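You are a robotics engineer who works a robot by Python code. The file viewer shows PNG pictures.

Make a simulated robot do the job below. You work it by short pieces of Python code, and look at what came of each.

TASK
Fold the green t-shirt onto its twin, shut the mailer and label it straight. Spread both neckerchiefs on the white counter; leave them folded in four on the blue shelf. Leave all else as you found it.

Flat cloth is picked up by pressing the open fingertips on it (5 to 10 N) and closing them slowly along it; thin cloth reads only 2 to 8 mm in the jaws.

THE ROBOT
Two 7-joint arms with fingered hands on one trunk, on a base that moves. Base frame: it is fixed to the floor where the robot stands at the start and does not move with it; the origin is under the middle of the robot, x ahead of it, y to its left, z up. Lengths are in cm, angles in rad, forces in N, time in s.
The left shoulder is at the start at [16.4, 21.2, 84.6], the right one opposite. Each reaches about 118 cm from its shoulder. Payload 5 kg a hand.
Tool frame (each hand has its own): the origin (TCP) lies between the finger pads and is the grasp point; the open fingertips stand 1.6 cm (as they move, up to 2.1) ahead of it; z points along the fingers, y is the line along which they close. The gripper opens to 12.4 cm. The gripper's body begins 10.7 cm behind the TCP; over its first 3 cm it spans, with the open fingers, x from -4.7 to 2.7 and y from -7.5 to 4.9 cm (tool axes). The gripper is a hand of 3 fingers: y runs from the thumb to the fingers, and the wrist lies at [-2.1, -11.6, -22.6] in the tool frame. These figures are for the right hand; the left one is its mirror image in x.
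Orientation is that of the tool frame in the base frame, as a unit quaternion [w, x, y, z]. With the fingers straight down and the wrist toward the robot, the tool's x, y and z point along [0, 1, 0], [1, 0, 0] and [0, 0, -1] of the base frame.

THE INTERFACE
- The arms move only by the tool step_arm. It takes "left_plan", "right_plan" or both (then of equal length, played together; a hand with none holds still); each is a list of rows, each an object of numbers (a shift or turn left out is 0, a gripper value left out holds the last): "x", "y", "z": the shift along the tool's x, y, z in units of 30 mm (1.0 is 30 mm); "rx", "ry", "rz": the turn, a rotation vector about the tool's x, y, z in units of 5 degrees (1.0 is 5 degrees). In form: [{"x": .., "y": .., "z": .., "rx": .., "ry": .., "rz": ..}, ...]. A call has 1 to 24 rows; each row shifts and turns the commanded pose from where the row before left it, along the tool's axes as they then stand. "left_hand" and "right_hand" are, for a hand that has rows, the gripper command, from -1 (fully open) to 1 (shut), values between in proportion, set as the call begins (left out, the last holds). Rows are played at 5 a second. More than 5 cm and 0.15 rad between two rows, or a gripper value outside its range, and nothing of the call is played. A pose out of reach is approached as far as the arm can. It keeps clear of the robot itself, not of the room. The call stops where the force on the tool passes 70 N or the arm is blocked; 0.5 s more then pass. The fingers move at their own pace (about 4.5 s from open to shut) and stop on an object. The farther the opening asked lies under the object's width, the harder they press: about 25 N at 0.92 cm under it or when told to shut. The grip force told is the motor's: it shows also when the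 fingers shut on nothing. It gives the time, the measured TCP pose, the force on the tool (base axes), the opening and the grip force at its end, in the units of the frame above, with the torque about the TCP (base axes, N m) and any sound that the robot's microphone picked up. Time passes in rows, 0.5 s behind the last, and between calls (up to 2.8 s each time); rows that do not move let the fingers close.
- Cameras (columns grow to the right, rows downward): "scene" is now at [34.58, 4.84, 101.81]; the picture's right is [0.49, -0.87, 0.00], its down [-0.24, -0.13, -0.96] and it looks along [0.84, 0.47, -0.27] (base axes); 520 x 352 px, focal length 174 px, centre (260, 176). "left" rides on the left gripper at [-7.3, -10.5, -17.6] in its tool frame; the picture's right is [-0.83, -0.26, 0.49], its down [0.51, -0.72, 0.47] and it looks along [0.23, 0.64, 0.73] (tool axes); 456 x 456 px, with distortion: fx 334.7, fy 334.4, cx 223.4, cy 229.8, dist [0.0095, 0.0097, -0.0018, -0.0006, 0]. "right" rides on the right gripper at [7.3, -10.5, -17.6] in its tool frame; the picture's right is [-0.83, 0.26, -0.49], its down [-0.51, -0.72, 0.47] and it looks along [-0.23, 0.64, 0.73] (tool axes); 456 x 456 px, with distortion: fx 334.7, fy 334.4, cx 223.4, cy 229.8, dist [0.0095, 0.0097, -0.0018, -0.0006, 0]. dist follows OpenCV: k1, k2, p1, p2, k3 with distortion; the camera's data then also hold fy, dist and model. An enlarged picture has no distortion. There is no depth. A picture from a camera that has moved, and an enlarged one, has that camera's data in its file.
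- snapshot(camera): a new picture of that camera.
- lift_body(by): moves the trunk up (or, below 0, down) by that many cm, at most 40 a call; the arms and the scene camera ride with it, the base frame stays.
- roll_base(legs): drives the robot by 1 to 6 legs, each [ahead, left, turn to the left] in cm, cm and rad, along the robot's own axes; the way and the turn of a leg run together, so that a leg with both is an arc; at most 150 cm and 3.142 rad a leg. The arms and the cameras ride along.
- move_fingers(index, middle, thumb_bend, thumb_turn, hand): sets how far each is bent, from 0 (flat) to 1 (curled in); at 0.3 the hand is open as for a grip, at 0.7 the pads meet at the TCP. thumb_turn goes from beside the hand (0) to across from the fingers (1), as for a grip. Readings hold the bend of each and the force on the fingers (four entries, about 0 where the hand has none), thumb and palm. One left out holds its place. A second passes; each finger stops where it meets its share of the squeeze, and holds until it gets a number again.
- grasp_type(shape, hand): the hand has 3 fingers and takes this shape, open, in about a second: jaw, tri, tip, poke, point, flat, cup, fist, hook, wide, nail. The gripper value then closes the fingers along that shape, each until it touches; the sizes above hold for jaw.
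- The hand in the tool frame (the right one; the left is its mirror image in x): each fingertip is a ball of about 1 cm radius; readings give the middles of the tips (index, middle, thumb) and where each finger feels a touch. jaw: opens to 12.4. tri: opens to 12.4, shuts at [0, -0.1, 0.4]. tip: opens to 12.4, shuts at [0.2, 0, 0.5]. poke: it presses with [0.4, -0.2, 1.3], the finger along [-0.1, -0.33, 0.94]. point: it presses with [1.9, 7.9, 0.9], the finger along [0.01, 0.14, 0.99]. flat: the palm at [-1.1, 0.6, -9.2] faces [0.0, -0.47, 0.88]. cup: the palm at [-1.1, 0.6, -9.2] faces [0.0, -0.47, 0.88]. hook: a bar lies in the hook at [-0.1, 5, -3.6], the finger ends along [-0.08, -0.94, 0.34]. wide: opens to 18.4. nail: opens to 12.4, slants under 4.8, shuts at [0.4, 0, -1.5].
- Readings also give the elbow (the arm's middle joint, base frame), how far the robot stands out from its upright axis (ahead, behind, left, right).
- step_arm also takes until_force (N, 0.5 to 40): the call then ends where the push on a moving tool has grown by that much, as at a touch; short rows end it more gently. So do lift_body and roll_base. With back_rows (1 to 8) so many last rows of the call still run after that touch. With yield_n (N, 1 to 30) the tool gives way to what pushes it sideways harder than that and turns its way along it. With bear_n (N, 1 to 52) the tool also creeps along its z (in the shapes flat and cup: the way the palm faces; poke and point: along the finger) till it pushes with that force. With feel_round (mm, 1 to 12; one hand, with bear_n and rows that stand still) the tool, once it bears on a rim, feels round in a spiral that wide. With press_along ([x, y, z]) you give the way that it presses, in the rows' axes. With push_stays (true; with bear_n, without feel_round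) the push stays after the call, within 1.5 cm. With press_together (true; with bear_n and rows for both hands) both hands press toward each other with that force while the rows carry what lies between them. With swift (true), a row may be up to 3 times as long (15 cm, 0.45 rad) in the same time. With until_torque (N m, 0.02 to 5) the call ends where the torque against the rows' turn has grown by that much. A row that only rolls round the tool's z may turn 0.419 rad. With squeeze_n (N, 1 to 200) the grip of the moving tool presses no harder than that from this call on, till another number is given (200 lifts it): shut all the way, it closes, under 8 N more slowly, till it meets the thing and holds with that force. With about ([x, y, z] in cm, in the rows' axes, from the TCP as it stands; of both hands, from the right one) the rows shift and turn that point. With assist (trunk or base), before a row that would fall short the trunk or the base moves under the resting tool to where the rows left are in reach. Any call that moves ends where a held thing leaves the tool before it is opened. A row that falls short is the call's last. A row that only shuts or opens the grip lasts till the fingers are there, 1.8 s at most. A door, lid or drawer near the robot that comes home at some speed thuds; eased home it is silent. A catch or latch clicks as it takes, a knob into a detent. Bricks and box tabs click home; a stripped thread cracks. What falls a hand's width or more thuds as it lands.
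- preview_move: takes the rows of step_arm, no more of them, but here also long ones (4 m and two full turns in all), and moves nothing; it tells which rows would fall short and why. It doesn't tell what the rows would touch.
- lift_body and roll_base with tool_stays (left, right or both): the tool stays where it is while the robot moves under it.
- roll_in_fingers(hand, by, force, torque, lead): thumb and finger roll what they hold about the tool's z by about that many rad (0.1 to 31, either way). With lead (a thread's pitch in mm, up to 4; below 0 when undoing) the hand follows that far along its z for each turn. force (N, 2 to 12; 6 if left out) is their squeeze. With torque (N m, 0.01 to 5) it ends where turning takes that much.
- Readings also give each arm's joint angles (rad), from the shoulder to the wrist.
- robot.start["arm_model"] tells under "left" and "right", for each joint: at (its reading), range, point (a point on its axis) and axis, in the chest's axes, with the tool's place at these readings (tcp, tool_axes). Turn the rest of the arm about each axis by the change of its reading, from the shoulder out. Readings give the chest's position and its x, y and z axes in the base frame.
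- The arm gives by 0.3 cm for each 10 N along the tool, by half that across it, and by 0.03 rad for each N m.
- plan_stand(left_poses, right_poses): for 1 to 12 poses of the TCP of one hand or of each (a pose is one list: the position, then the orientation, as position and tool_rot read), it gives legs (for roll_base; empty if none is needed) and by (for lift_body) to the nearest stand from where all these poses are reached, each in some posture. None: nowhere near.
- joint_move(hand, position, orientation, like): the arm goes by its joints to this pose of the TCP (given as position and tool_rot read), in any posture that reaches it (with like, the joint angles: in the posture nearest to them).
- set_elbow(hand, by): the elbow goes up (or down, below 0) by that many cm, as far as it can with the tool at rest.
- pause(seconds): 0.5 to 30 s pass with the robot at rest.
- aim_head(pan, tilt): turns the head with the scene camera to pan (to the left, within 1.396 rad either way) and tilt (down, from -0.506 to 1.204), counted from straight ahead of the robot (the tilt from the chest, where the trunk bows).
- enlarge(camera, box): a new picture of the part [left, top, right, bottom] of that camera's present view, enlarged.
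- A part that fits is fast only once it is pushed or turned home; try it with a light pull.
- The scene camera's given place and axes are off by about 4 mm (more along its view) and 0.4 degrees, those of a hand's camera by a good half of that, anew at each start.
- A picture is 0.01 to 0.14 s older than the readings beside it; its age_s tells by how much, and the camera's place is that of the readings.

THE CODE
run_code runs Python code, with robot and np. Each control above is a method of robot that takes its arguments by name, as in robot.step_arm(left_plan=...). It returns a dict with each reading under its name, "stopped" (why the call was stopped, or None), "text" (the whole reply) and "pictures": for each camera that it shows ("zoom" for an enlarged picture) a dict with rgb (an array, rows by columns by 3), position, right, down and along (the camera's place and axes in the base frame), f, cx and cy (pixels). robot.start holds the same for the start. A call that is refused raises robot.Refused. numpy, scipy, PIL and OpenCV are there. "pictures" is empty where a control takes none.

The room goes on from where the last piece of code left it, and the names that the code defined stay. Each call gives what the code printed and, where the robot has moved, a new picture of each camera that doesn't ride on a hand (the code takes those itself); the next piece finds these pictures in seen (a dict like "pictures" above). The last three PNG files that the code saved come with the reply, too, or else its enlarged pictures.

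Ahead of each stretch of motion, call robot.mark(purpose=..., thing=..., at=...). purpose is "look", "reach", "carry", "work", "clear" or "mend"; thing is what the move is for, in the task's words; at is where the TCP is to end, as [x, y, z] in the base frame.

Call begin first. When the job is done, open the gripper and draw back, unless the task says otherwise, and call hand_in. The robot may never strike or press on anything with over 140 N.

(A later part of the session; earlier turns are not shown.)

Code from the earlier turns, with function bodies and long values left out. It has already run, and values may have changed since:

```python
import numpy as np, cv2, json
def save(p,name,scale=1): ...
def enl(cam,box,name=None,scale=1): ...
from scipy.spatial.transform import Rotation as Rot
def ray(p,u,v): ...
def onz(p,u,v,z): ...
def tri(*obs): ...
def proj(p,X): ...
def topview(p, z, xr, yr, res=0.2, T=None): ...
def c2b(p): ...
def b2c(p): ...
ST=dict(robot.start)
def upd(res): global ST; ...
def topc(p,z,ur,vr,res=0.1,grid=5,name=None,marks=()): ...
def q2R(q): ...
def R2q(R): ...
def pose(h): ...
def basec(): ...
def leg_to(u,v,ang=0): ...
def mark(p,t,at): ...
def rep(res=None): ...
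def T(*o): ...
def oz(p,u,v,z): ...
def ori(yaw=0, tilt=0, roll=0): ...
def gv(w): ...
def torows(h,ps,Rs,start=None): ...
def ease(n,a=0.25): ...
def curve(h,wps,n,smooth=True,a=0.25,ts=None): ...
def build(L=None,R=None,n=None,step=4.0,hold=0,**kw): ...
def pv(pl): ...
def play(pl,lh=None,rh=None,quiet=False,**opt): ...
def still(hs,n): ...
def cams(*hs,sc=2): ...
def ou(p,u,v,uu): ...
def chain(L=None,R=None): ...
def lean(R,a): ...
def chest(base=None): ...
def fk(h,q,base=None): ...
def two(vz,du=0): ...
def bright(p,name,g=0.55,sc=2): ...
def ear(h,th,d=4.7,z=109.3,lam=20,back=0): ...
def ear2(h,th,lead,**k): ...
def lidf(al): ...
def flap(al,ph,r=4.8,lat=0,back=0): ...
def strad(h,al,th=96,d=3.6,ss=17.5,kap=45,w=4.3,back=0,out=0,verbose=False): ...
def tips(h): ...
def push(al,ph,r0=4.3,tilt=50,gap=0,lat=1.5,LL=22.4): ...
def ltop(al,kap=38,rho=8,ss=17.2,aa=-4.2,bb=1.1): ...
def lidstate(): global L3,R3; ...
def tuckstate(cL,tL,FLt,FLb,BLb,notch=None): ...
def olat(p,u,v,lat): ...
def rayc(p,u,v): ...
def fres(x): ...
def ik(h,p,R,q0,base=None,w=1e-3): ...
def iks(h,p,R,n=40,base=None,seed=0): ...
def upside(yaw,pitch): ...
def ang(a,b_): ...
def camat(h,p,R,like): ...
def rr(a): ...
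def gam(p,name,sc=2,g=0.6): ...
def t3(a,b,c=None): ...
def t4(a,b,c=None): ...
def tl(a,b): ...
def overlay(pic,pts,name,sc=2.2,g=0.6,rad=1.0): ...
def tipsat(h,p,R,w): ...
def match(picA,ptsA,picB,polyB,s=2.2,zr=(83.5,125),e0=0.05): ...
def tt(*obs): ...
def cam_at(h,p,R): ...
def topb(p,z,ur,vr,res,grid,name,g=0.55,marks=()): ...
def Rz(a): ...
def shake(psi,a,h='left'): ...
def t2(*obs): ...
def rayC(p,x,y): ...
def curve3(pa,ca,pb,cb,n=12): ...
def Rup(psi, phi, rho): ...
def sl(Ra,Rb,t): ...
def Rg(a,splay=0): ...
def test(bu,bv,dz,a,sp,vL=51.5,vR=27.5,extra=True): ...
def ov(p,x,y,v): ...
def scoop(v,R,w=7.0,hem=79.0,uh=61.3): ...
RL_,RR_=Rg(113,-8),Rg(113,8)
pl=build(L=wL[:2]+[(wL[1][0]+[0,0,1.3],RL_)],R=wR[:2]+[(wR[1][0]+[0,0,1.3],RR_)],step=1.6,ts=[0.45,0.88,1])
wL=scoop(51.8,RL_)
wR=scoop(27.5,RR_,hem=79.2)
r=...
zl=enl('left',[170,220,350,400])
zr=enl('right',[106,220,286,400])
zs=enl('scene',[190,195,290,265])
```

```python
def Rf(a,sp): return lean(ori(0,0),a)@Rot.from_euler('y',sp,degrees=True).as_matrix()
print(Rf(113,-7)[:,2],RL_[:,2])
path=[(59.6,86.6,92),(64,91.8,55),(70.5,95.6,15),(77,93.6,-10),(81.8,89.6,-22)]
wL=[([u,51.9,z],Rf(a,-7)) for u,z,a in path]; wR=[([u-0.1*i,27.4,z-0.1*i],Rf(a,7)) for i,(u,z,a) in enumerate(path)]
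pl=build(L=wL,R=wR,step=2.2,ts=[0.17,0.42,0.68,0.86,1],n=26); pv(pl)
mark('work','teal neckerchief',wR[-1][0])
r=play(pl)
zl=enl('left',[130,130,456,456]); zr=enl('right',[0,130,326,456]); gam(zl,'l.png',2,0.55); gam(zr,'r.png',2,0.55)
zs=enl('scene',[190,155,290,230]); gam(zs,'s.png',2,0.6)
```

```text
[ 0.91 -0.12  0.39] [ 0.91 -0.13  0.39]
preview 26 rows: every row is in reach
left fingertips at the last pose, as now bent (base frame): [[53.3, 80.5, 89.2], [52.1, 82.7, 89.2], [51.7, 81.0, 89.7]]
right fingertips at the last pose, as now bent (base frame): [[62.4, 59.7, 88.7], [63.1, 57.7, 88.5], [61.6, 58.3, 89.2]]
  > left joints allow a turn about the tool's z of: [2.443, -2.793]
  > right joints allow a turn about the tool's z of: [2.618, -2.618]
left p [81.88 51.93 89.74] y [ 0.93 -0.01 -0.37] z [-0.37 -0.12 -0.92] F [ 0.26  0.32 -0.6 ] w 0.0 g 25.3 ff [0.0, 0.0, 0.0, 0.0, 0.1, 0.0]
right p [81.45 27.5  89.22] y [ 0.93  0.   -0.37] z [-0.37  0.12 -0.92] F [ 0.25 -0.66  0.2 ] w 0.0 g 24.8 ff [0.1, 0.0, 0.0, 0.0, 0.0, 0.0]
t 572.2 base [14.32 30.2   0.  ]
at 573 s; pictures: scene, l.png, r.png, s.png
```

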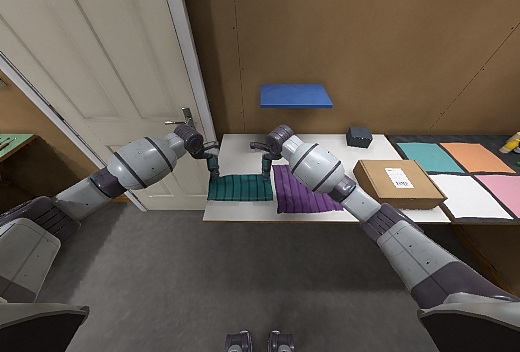

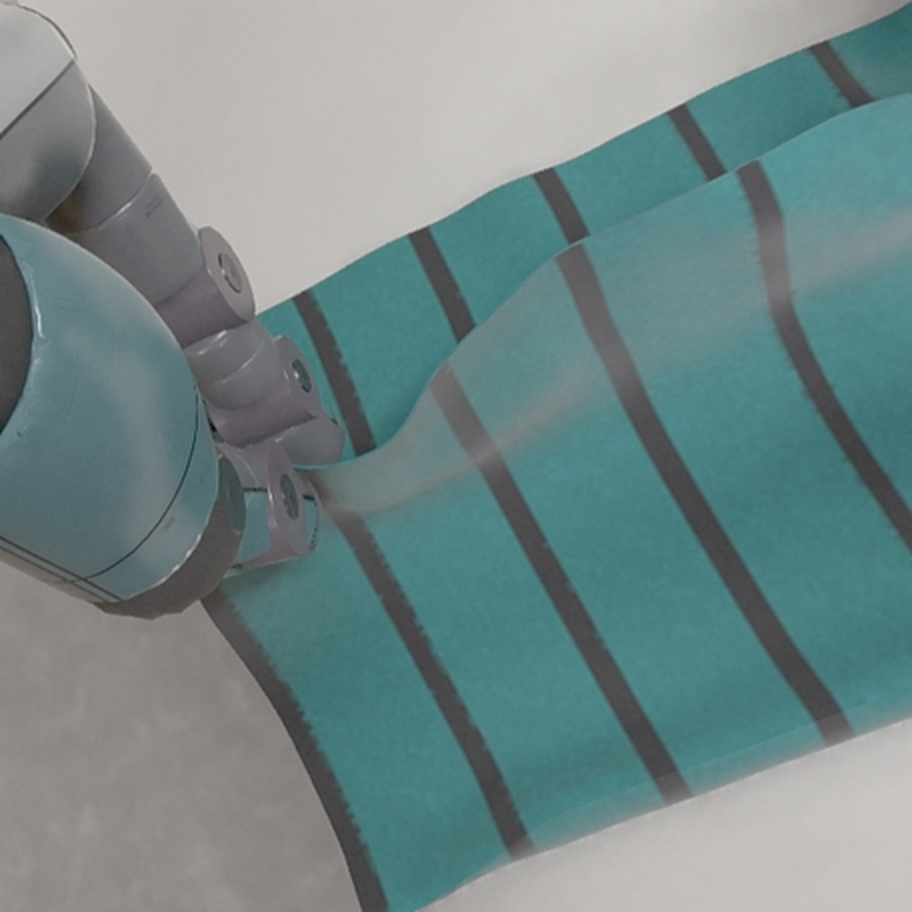

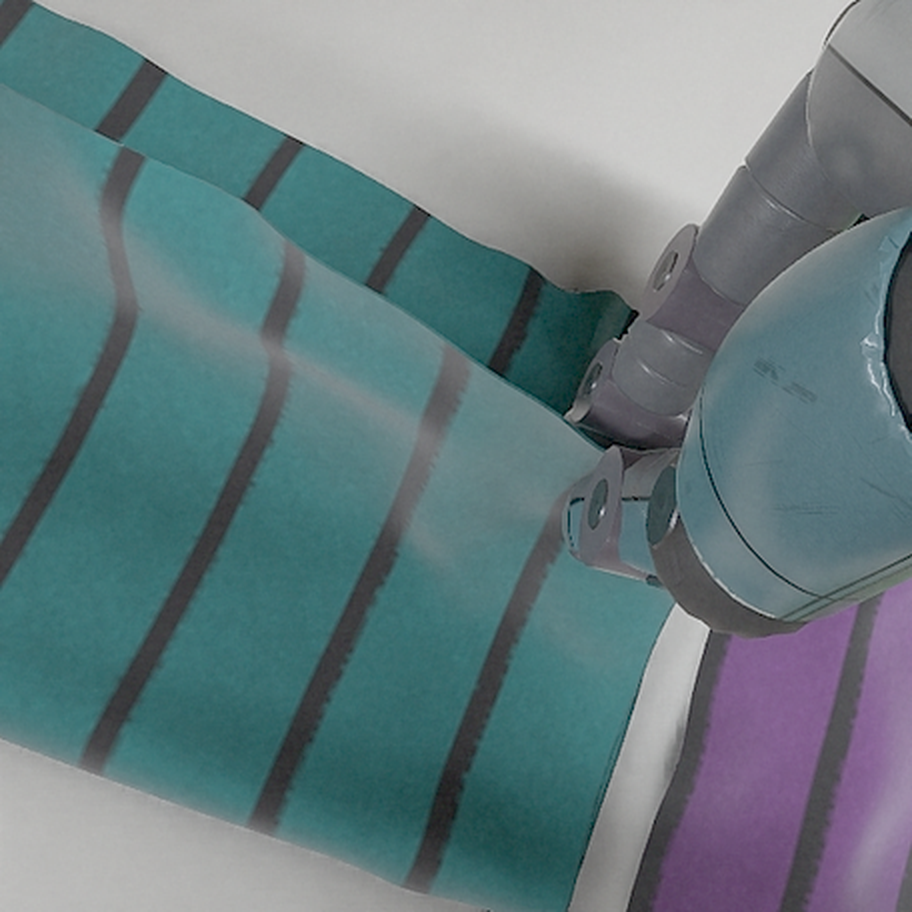

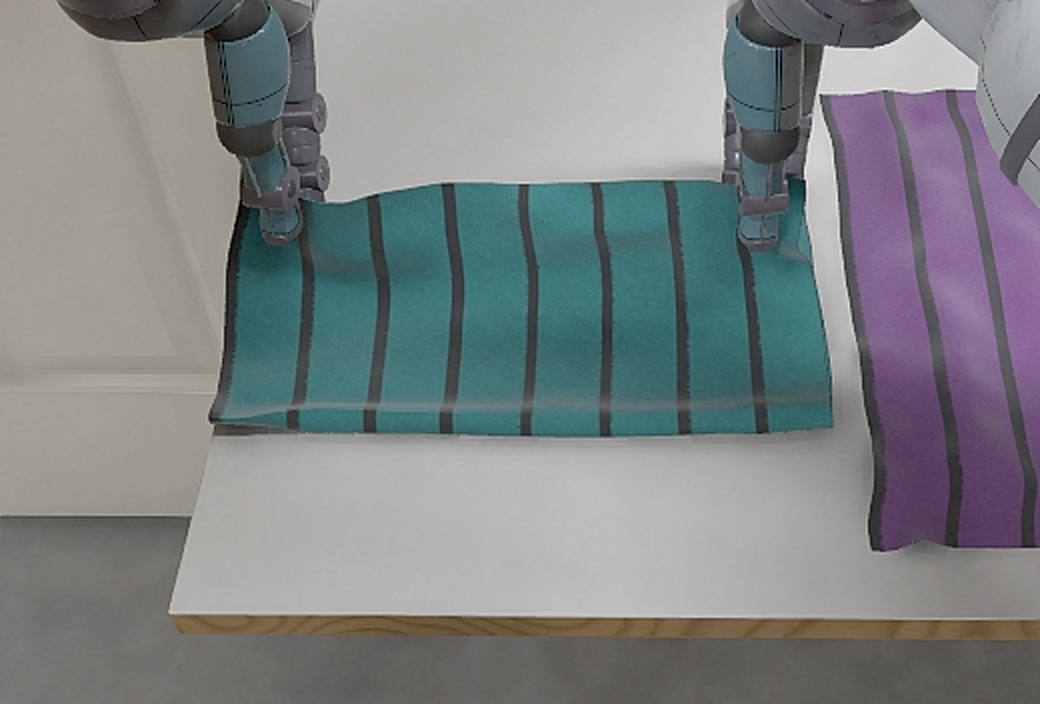

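```python
for nm,(x,y) in dict(s7=(302,292),s6=(420,229),s5=(545,170),s4=(678,105),s3=(820,43)).items(): print('L bottom',nm,oz(zl,x/2,y/2,84.4))
for nm,(x,y) in dict(s5=(15,3),s4=(157,63),s3=(292,139),s2=(424,209),s1=(537,270)).items(): print('R bottom',nm,oz(zr,x/2,y/2,84.4))
print('top s4',t2((zl,748,162),(zr,133,150),(zs,523,184)))
print('top s5',t2((zl,568,248),(zs,447,184)),'top s6',t2((zl,440,368),(zs,373,195)))
print('top s3',t2((zr,294,246),(zs,597,183)),'top s2',t2((zr,457,350),(zs,670,181)))
for x,y in [(293,430),(527,435),(761,433),(833,427)]: print('fold',oz(zs,x/2,y/2,84.8))
```

```text
L bottom s7 [86.97 49.86 84.4 ]
L bottom s6 [87.07 45.96 84.4 ]
L bottom s5 [86.96 42.09 84.4 ]
L bottom s4 [86.92 38.1  84.4 ]
L bottom s3 [86.68 34.15 84.4 ]
R bottom s5 [86.24 46.57 84.4 ]
R bottom s4 [86.54 42.82 84.4 ]
R bottom s3 [86.36 38.8  84.4 ]
R bottom s2 [86.28 34.77 84.4 ]
R bottom s1 [86.18 31.18 84.4 ]
top s4 (array([83. , 39.7, 90.2]), array([0.43, 0.26, 0.29]))
top s5 (array([83.5, 43.6, 89.3]), array([0.2, 0.2])) top s6 (array([82.3, 47.3, 89.7]), array([0.11, 0.11]))
top s3 (array([82.4, 36. , 90.5]), array([0.18, 0.18])) top s2 (array([81.9, 32.2, 91.2]), array([0.1, 0.1]))
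fold [71.18 50.56 84.8 ]
fold [70.91 39.03 84.8 ]
fold [71.05 27.55 84.8 ]
fold [71.4  23.99 84.8 ]
at 573 s; pictures: none, as the robot has not moved
```

```python
RfL,RfR=Rf(-24,-7),Rf(-24,7)
mark('work','teal neckerchief',[83.3,26.5,86.6])
r=play(build(L=[([83.8,51.3,88.4],RfL),([84.8,51.0,86.9],RfL)],R=[([82.7,26.8,88.1],RfR),([83.3,26.5,86.6],RfR)],step=0.9))
zl=enl('left',[130,130,456,456]); zr=enl('right',[0,130,326,456]); gam(zl,'l.png',2,0.55); gam(zr,'r.png',2,0.55)
zs=enl('scene',[190,155,290,230]); gam(zs,'s.png',2,0.6)
```

```text
> left joints allow a turn about the tool's z of: [2.094, -2.269]
  > right joints allow a turn about the tool's z of: [2.094, -2.269]
left p [84.73 51.   86.87] y [ 0.91  0.   -0.4 ] z [-0.4  -0.12 -0.91] F [ 0.27 -0.13 -0.2 ] w 0.0 g 25.3 ff [0.0, 0.0, 0.1, 0.0, 0.1, 0.0]
right p [83.3  26.51 86.6 ] y [ 0.91  0.   -0.41] z [-0.4   0.12 -0.91] F [ 0.25 -0.89  0.1 ] w 0.0 g 25.0 ff [0.0, 0.0, 0.0, 0.1, 0.0, 0.1]
t 574.7 base [14.32 30.2   0.  ]
at 575 s; pictures: scene, l.png, r.png, s.png
```

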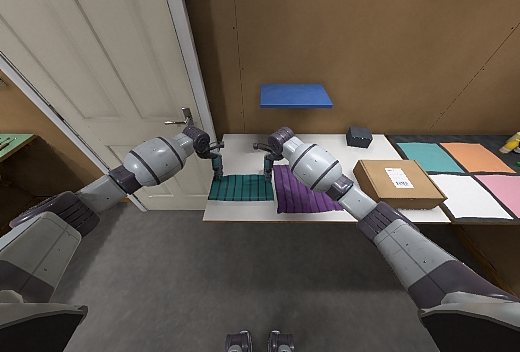

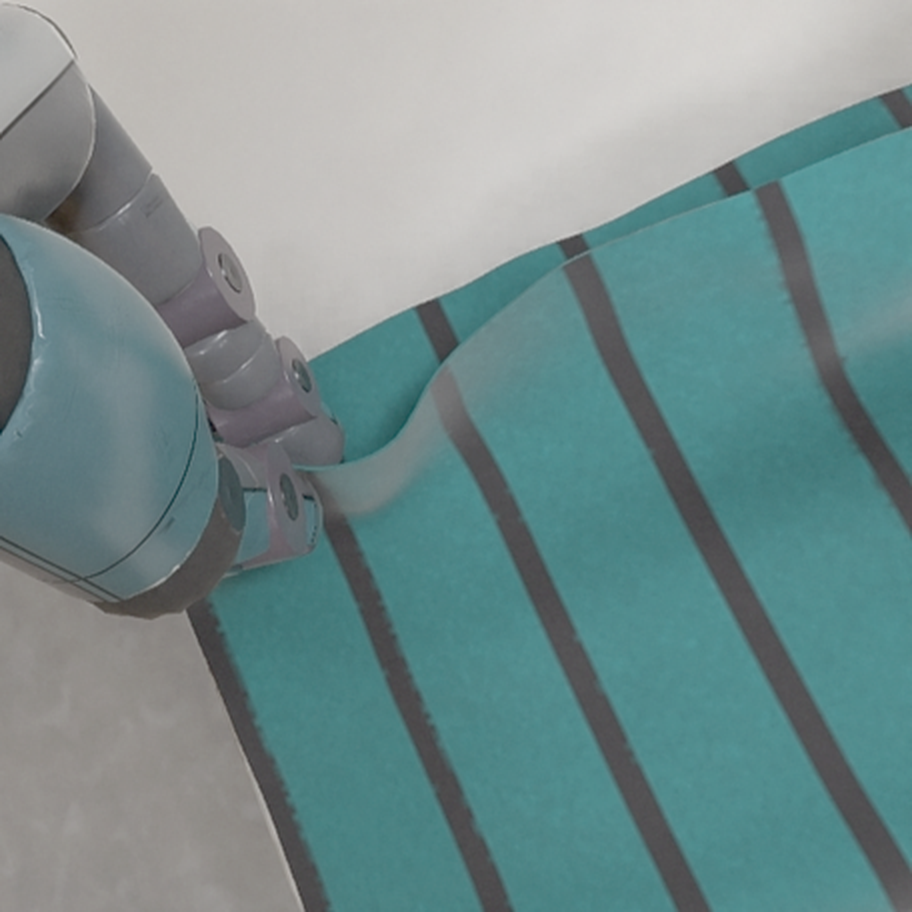

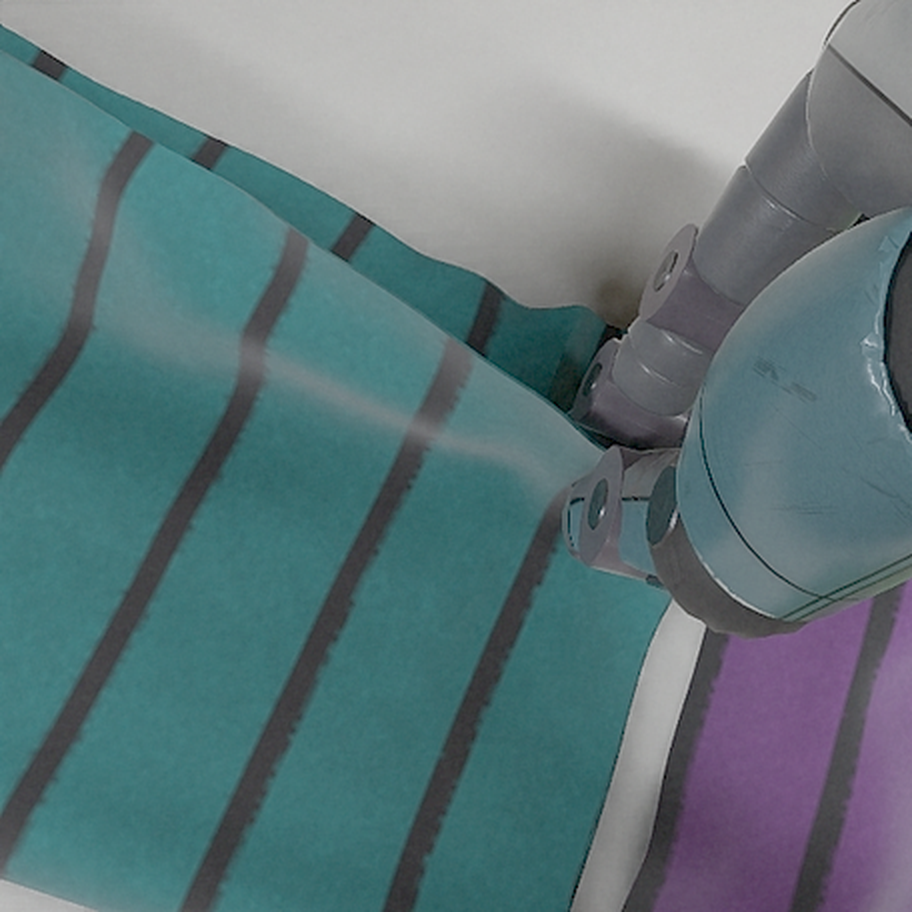

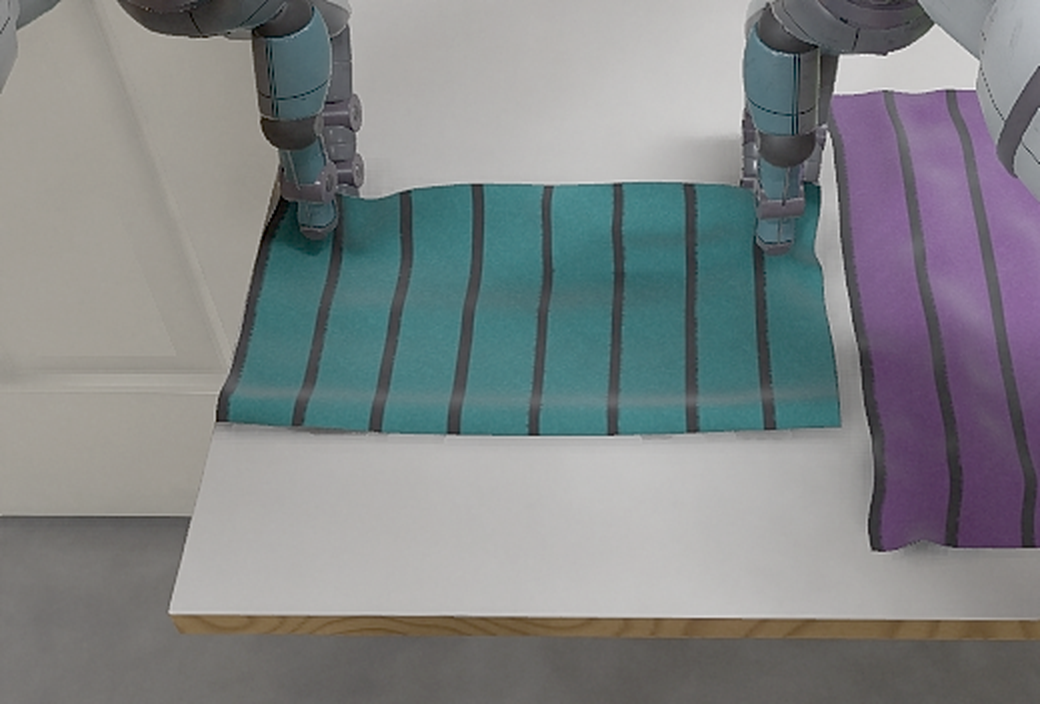

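```python
for nm,(x,y) in dict(s6=(427,301),s5=(570,237),s4=(723,165)).items(): print('L bottom',nm,oz(zl,x/2,y/2,84.5))
for nm,(x,y) in dict(s5=(52,57),s4=(217,142),s3=(365,217),s2=(495,287)).items(): print('R bottom',nm,oz(zr,x/2,y/2,84.5))
print('top s4',t2((zl,767,185),(zr,143,135),(zs,547,186)))
print('top s5',t2((zl,577,259),(zs,477,184)),'top s6',t2((zl,440,370),(zs,405,190)))
print('top s3',t2((zr,297,233),(zs,618,183)),'top s2',t2((zr,458,345),(zs,689,184)))
```

```text
L bottom s6 [87.15 45.85 84.5 ]
L bottom s5 [87.03 42.05 84.5 ]
L bottom s4 [86.99 38.15 84.5 ]
R bottom s5 [86.49 42.66 84.5 ]
R bottom s4 [86.42 38.54 84.5 ]
R bottom s3 [86.38 34.67 84.5 ]
R bottom s2 [86.25 31.08 84.5 ]
top s4 (array([85.3, 38.8, 87.3]), array([0.42, 0.24, 0.26]))
top s5 (array([86.1, 42.6, 86.4]), array([0.17, 0.17])) top s6 (array([85.1, 46.4, 86.9]), array([0.11, 0.11]))
top s3 (array([84.6, 35.1, 88. ]), array([0.14, 0.14])) top s2 (array([83.9, 31.2, 88.7]), array([0.07, 0.07]))
at 575 s; pictures: none, as the robot has not moved
```

```python
pL=pose('left')[0]; pR=pose('right')[0]
mark('clear','teal neckerchief',pR+[6,0,6])
Ra,Rb=Rf(-12,-7),Rf(-12,7)
r=play(build(L=[(pL+[1.8,0,0.9],Ra)],R=[(pR+[1.8,0,0.9],Rb)],n=6,hold=1),lh=gv(4.5),rh=gv(4.5),quiet=True)
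r=play(build(L=[(pL+[5,0,0.9],Rf(-5,-4)),(pL+[6,0,6],ori(0,0))],R=[(pR+[5.5,0,0.7],Rf(-5,4)),(pR+[6.5,0,6],ori(0,0))],step=1.6))
zl=enl('left',[130,130,456,456]); zr=enl('right',[0,130,326,456]); gam(zl,'l.png',2,0.55); gam(zr,'r.png',2,0.55)
zs=enl('scene',[190,155,290,230]); gam(zs,'s.png',2,0.6)
```

```text
> left joints allow a turn about the tool's z of: [3.491, -2.269]
  > right joints allow a turn about the tool's z of: [1.047, -3.491]
left p [90.77 51.05 92.87] y [ 1.   -0.   -0.01] z [-0.01 -0.   -1.  ] F [ 0.08  0.41 -0.3 ] w 4.54 g 0.0 ff [0.1, 0.0, 0.1, 0.0, 0.1, 0.0]
right p [89.74 26.43 92.59] y [ 1. -0.  0.] z [ 0.  0. -1.] F [-0.07 -0.63  0.  ] w 4.58 g 0.2 ff [0.0, 0.0, 0.0, 0.1, 0.1, 0.0]
t 579.5 base [14.32 30.2   0.  ]
at 580 s; pictures: scene, l.png, r.png, s.png
```

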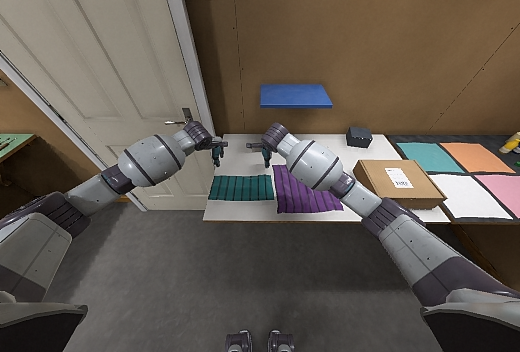

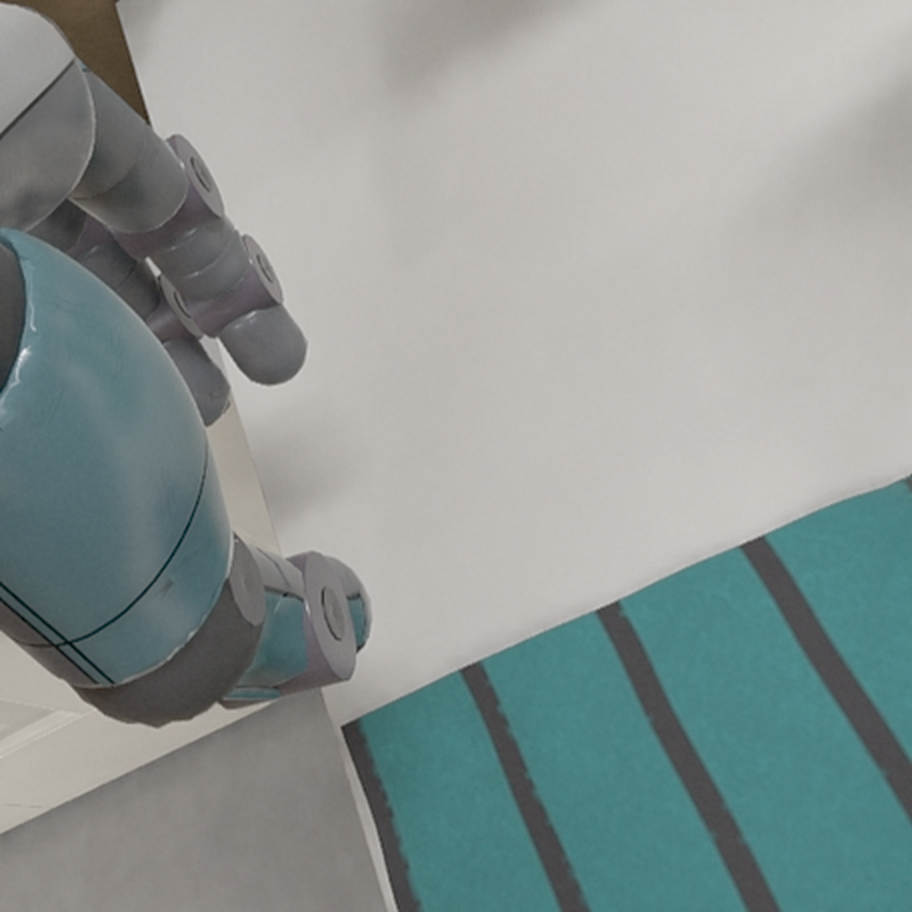

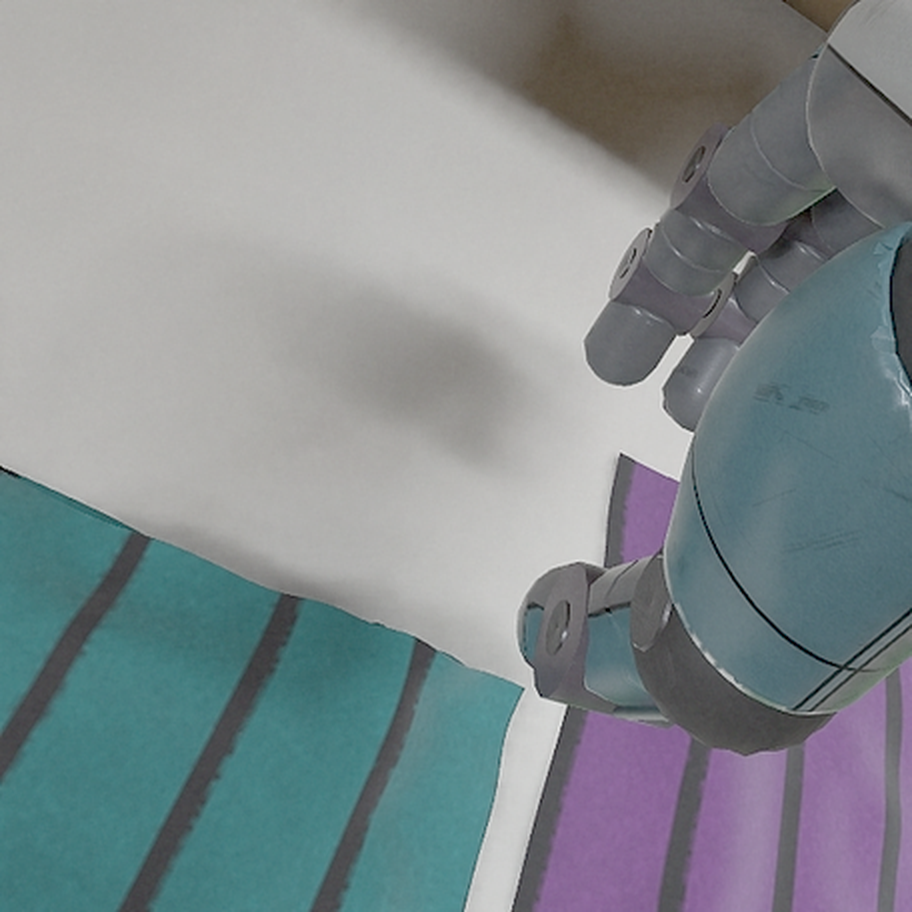

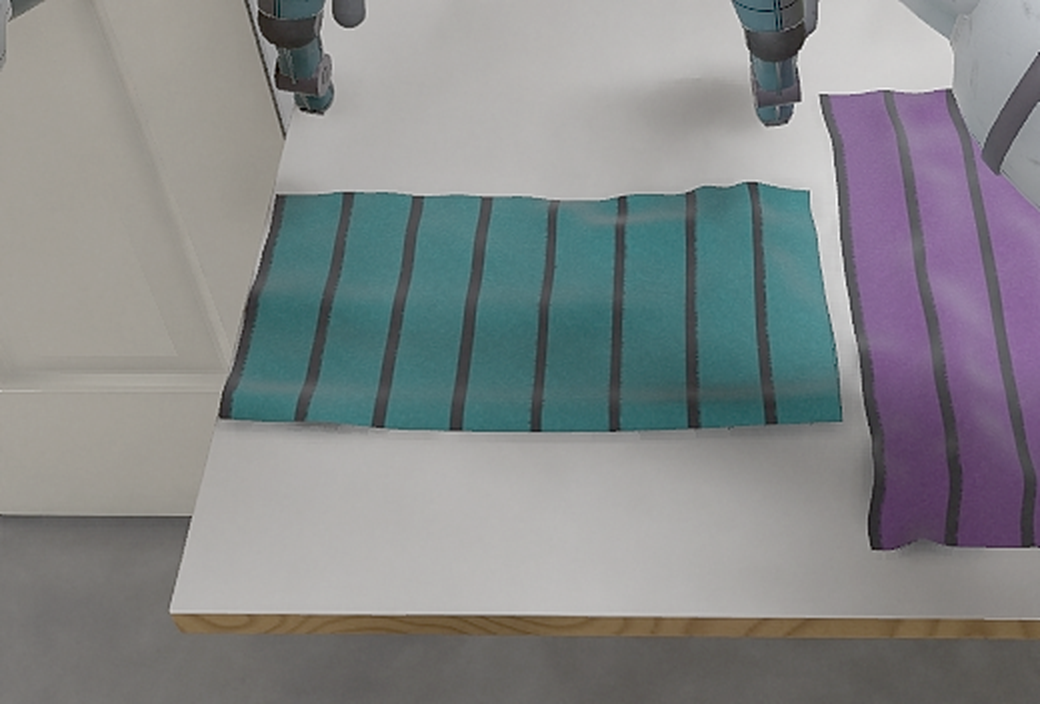

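```python
for x,y in [(220,418),(843,421),(275,197),(808,191),(540,431),(552,200)]: print(oz(zs,x/2,y/2,84.7))
Rs=ori(-90,0.4)
wL=[([85,46,91.5],ori(-45,0)),([79.4,41,88.6],ori(-90,0)),([79.2,41,86.6],Rs)]
wR=[([86,18,94],ori(0,0)),([80,6,96],ori(0,0)),([78,2,96],ori(0,0))]
pl=build(L=wL,R=wR,step=3,ts=[0.42,0.85,1]); pv(pl)
mark('reach','teal neckerchief',wL[-1][0])
r=play(pl,lh=gv(9),quiet=True)
r=play(build(L=[([79.2,41,86.1],Rs)],n=2,hold=4),bear_n=9)
print(b2c(np.array(r['left_wrist_torque'])),r['left_fingertips'])
zs=enl('scene',[190,155,290,230]); gam(zs,'s.png',2,0.6)
```

```text
[71.91 54.35 84.7 ]
[71.79 23.47 84.7 ]
[86.48 54.19 84.7 ]
[86.98 24.62 84.7 ]
[71.18 38.43 84.7 ]
[86.29 38.82 84.7 ]
preview 17 rows: every row is in reach
left fingertips at the last pose, as now bent (base frame): [[55.6, 67.0, 86.1], [57.6, 67.9, 86.1], [53.6, 73.2, 86.2]]
right fingertips at the last pose, as now bent (base frame): [[72.8, 36.5, 95.6], [73.7, 34.3, 95.5], [67.0, 33.0, 95.7]]
  > left joints allow a turn about the tool's z of: [2.443, -2.618]
left p [79.21 40.92 85.83] y [ 0.   -1.    0.02] z [ 0.01 -0.02 -1.  ] F [-0.89 -2.89  9.3 ] w 8.95 g 0.1 ff [0.1, 0.0, 0.1, 0.1, 0.0, 0.0]
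right p [78.    2.05 95.94] y [ 1. -0. -0.] z [-0.  0. -1.] F [-0.02 -0.76  0.4 ] w 4.58 g 0.0 ff [0.0, 0.0, 0.0, 0.0, 0.0, 0.1]
t 585.2 base [14.32 30.2   0.  ]
[ 0.36 -0.19  0.04] [[-0.8, 5.43, 0.56], [1.52, 5.47, 0.51], [0.0, -5.63, 0.27]]
at 585 s; pictures: scene, s.png
```

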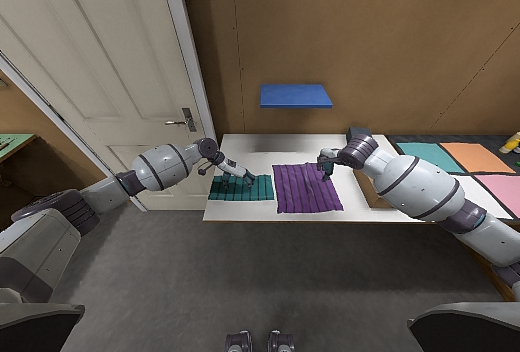

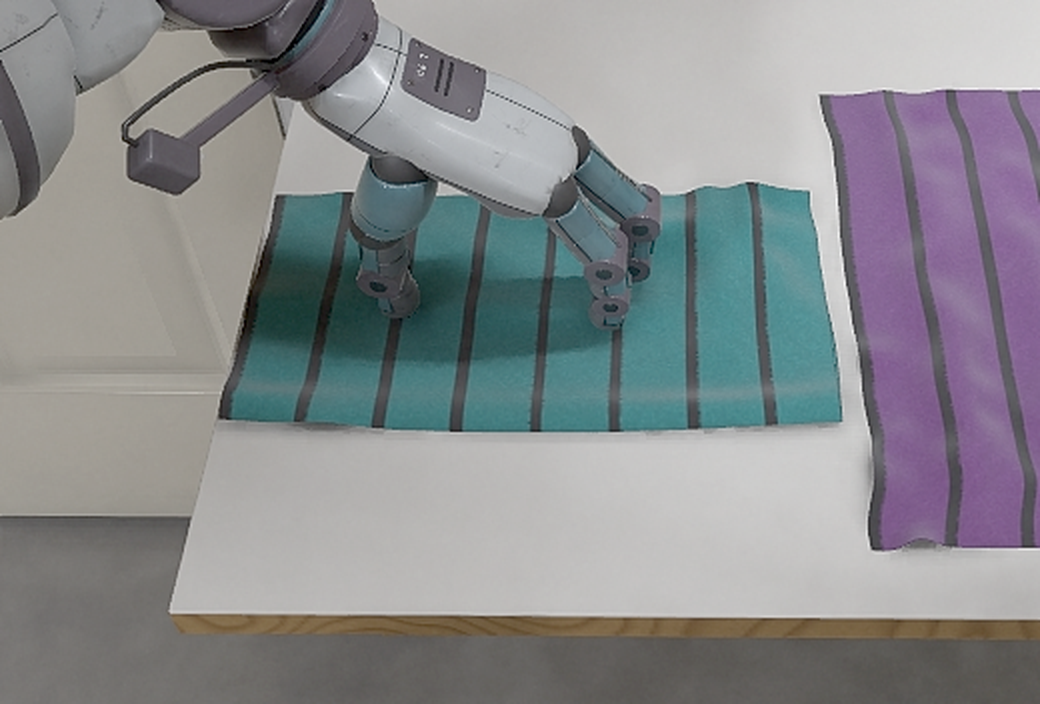

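```python
p,R=pose('left'); z0=p[2]
rel=np.array([0.1,1.85,0])
def spin(cen,ang,tilt=0.8): return (np.array([cen[0],cen[1],z0])+Rz(ang)@rel, ori(-90+ang,tilt))
mark('work','teal neckerchief',[69.5,41,85.8])
r=play(build(L=[spin((79.1,40.3),12),spin((79.1,40.9),35)],n=10),bear_n=9)
print(b2c(np.array(r['left_wrist_torque'])))
zs=enl('scene',[190,150,290,230]); gam(zs,'s.png',2,0.6)
```

```text
> left joints allow a turn about the tool's z of: [2.967, -2.793]
left p [78.21 42.47 85.91] y [ 0.57 -0.82  0.01] z [ 0.01 -0.   -1.  ] F [ 0.72 -1.54  7.7 ] w 6.57 g 1.3 ff [0.4, 0.0, 0.0, 0.0, 0.7, 0.1]
right p [78.02  2.03 96.02] y [ 1. -0.  0.] z [ 0.  0. -1.] F [ 0.08 -1.03 -0.1 ] w 4.58 g 0.1 ff [0.0, 0.1, 0.0, 0.1, 0.0, 0.1]
t 587.7 base [14.32 30.2   0.  ]
[ 0.27 -0.04  0.02]
at 588 s; pictures: scene, s.png
```

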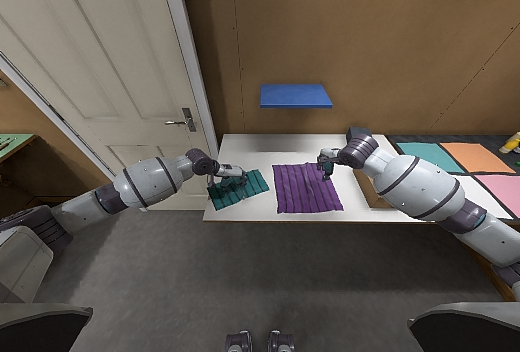

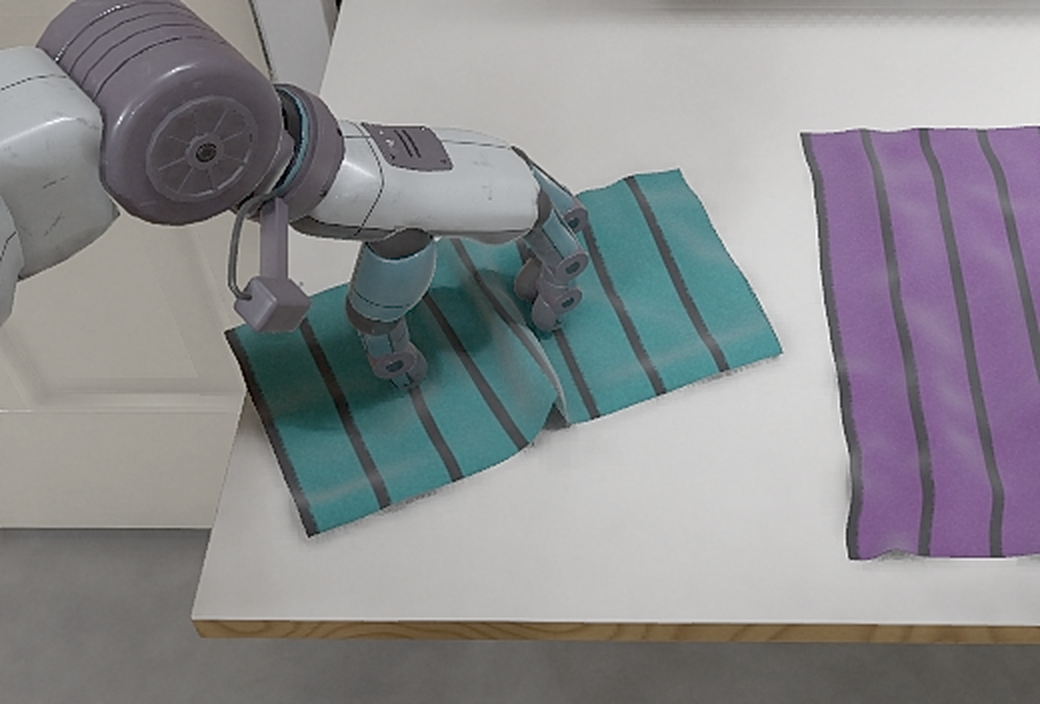

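```python
print(ST['left_fingertips'],tips('left'))
zl=enl('left',[130,130,456,456]); gam(zl,'l.png',2,0.55)
topb(zs,84.7,(62,98),(20,58),0.04,2,'ts.png',g=0.65)
PR=robot.snapshot(camera='right')['pictures']['right']; gam(PR,'r.png',2,0.6)
```

```text
[[-0.81, 4.17, 0.47], [1.58, 4.39, 0.55], [0.13, -4.24, 0.45]] [[79.91 38.58 85.47]
 [82.   39.76 85.41]
 [75.91 46.04 85.43]]
at 588 s; pictures: l.png, ts.png, r.png
```

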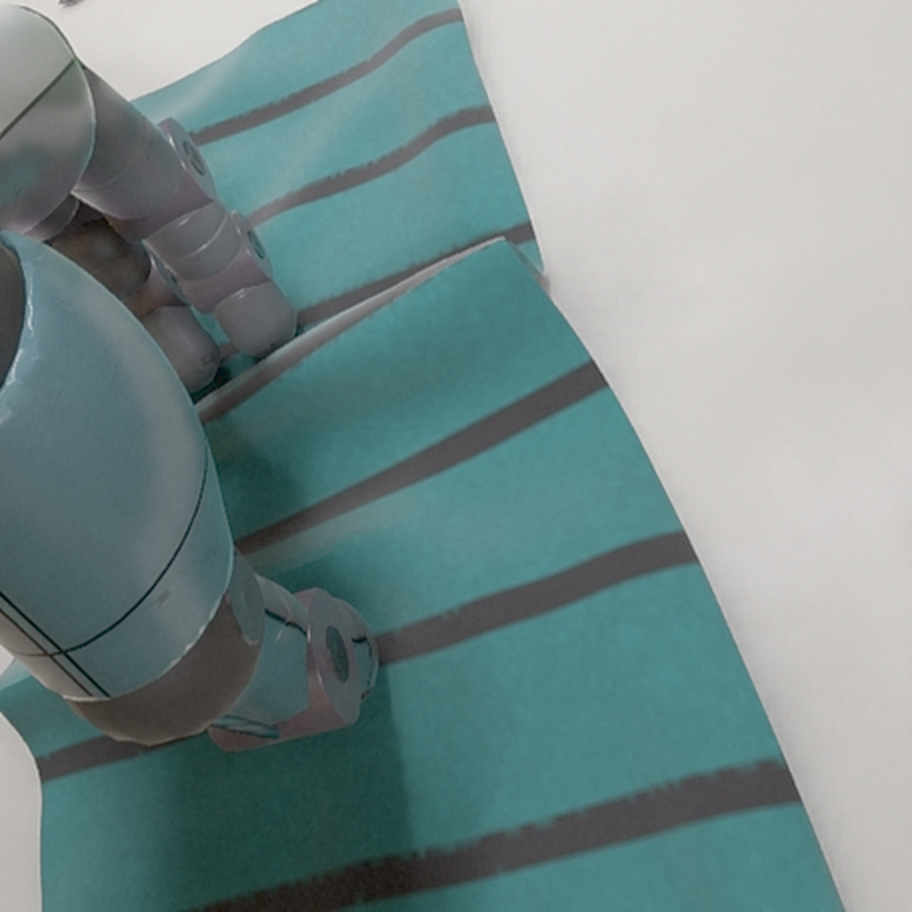

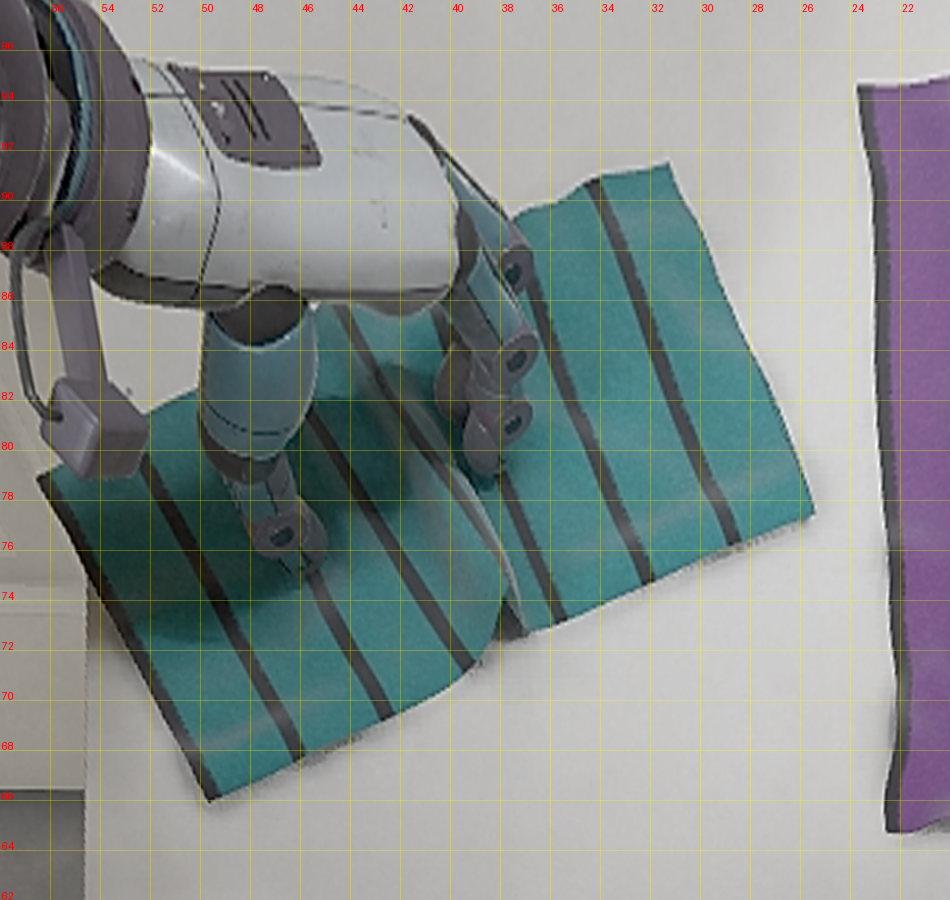

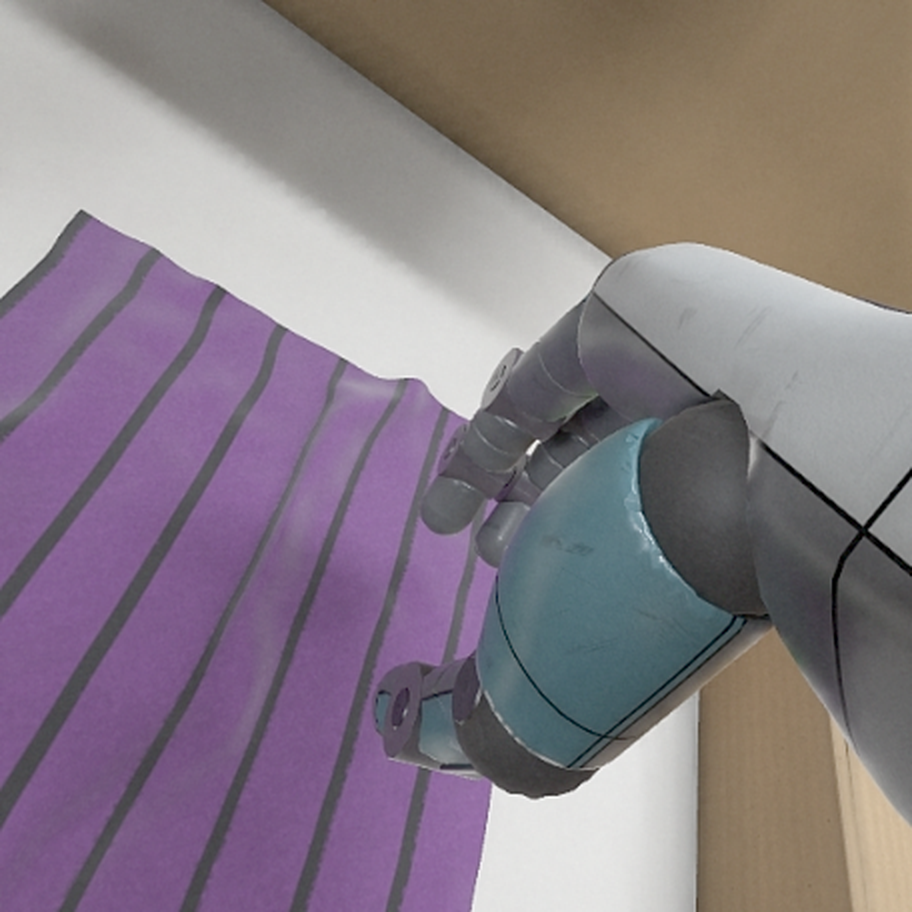

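```python
p,R=pose('left')
Rn=ori(-63,0); pn=p+R[:,1]*1.9-R[:,0]*0.3
mark('reach','teal neckerchief',pn)
r=play(build(L=[(p+[0,0,1.8],ori(-56,0))],n=2),quiet=True)
r=play(build(L=[(pn+[0,0,1.8],Rn)],n=5,hold=2),lh=gv(3.6),quiet=True)
r=play(build(L=[(pn+[0,0,0.4],Rn)],n=2,hold=4),bear_n=8)
print(b2c(np.array(r['left_wrist_torque'])),r['left_fingertips'])
zl=enl('left',[150,170,400,420]); gam(zl,'l.png',2,0.55)
zs=enl('scene',[200,160,280,225]); gam(zs,'s.png',2,0.6)
```

```text
> left joints allow a turn about the tool's z of: [2.793, -2.094]
left p [79.01 40.71 85.92] y [ 0.45 -0.89 -0.  ] z [-0. -0. -1.] F [-1.3  -1.39  9.4 ] w 3.42 g 0.0 ff [0.1, 0.1, 0.1, 0.1, 0.1, 0.0]
right p [77.97  2.04 95.99] y [ 1. -0.  0.] z [ 0.  0. -1.] F [ 0.2  -0.53  0.  ] w 4.58 g 0.0 ff [0.1, 0.0, 0.0, 0.0, 0.0, 0.0]
t 592.1 base [14.32 30.2   0.  ]
[0.34 0.07 0.08] [[-0.74, 2.64, 0.5], [1.59, 2.82, 0.54], [0.01, -2.93, 0.4]]
at 592 s; pictures: scene, l.png, s.png
```

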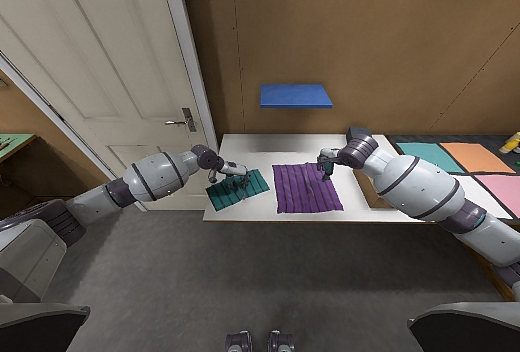

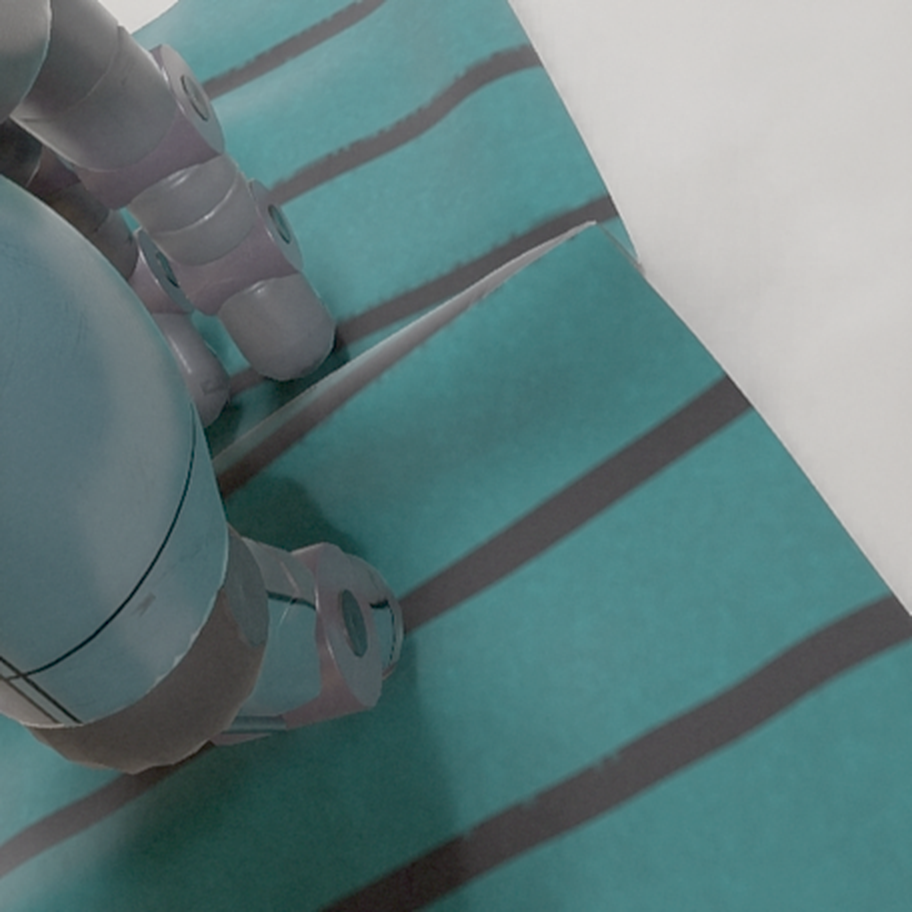

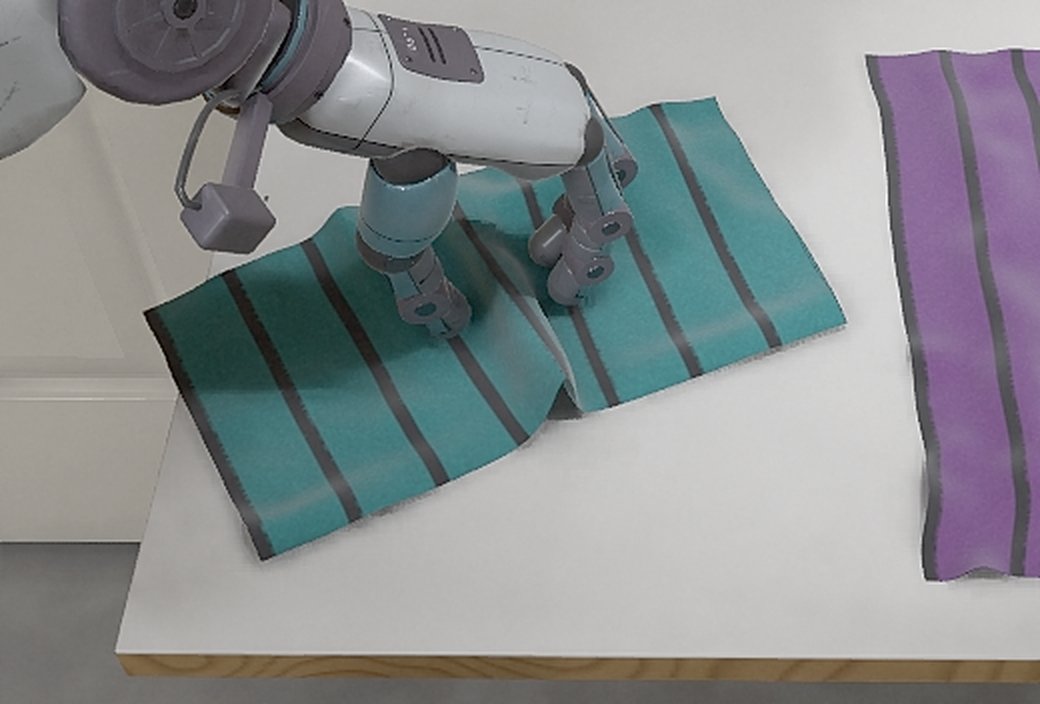

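```python
mark('work','teal neckerchief',pn)
r=play(still(['left'],10),lh=1,bear_n=8)
print(b2c(np.array(r['left_wrist_torque'])),r['left_fingertips'])
zl=enl('left',[150,170,400,420]); gam(zl,'l.png',2,0.55)
zs=enl('scene',[200,160,280,225]); gam(zs,'s.png',2,0.6)
```

```text
> left joints allow a turn about the tool's z of: [2.793, -2.094]
left p [79.04 40.68 85.95] y [ 0.45 -0.89  0.  ] z [ 0.  0. -1.] F [-0.72 -1.32  7.7 ] w 0.0 g 25.0 ff [0.0, 0.0, 0.1, 0.1, 1.3, 0.0]
right p [78.01  2.05 96.04] y [ 1. -0.  0.] z [ 0.  0. -1.] F [-0.11 -0.72 -0.3 ] w 4.58 g 0.1 ff [0.0, 0.1, 0.0, 0.0, 0.0, 0.0]
t 595.8 base [14.32 30.2   0.  ]
[0.41 0.01 0.08] [[-0.87, 0.57, 0.63], [1.67, 0.4, 0.37], [-0.01, -1.14, 0.5]]
at 596 s; pictures: scene, l.png, s.png
```

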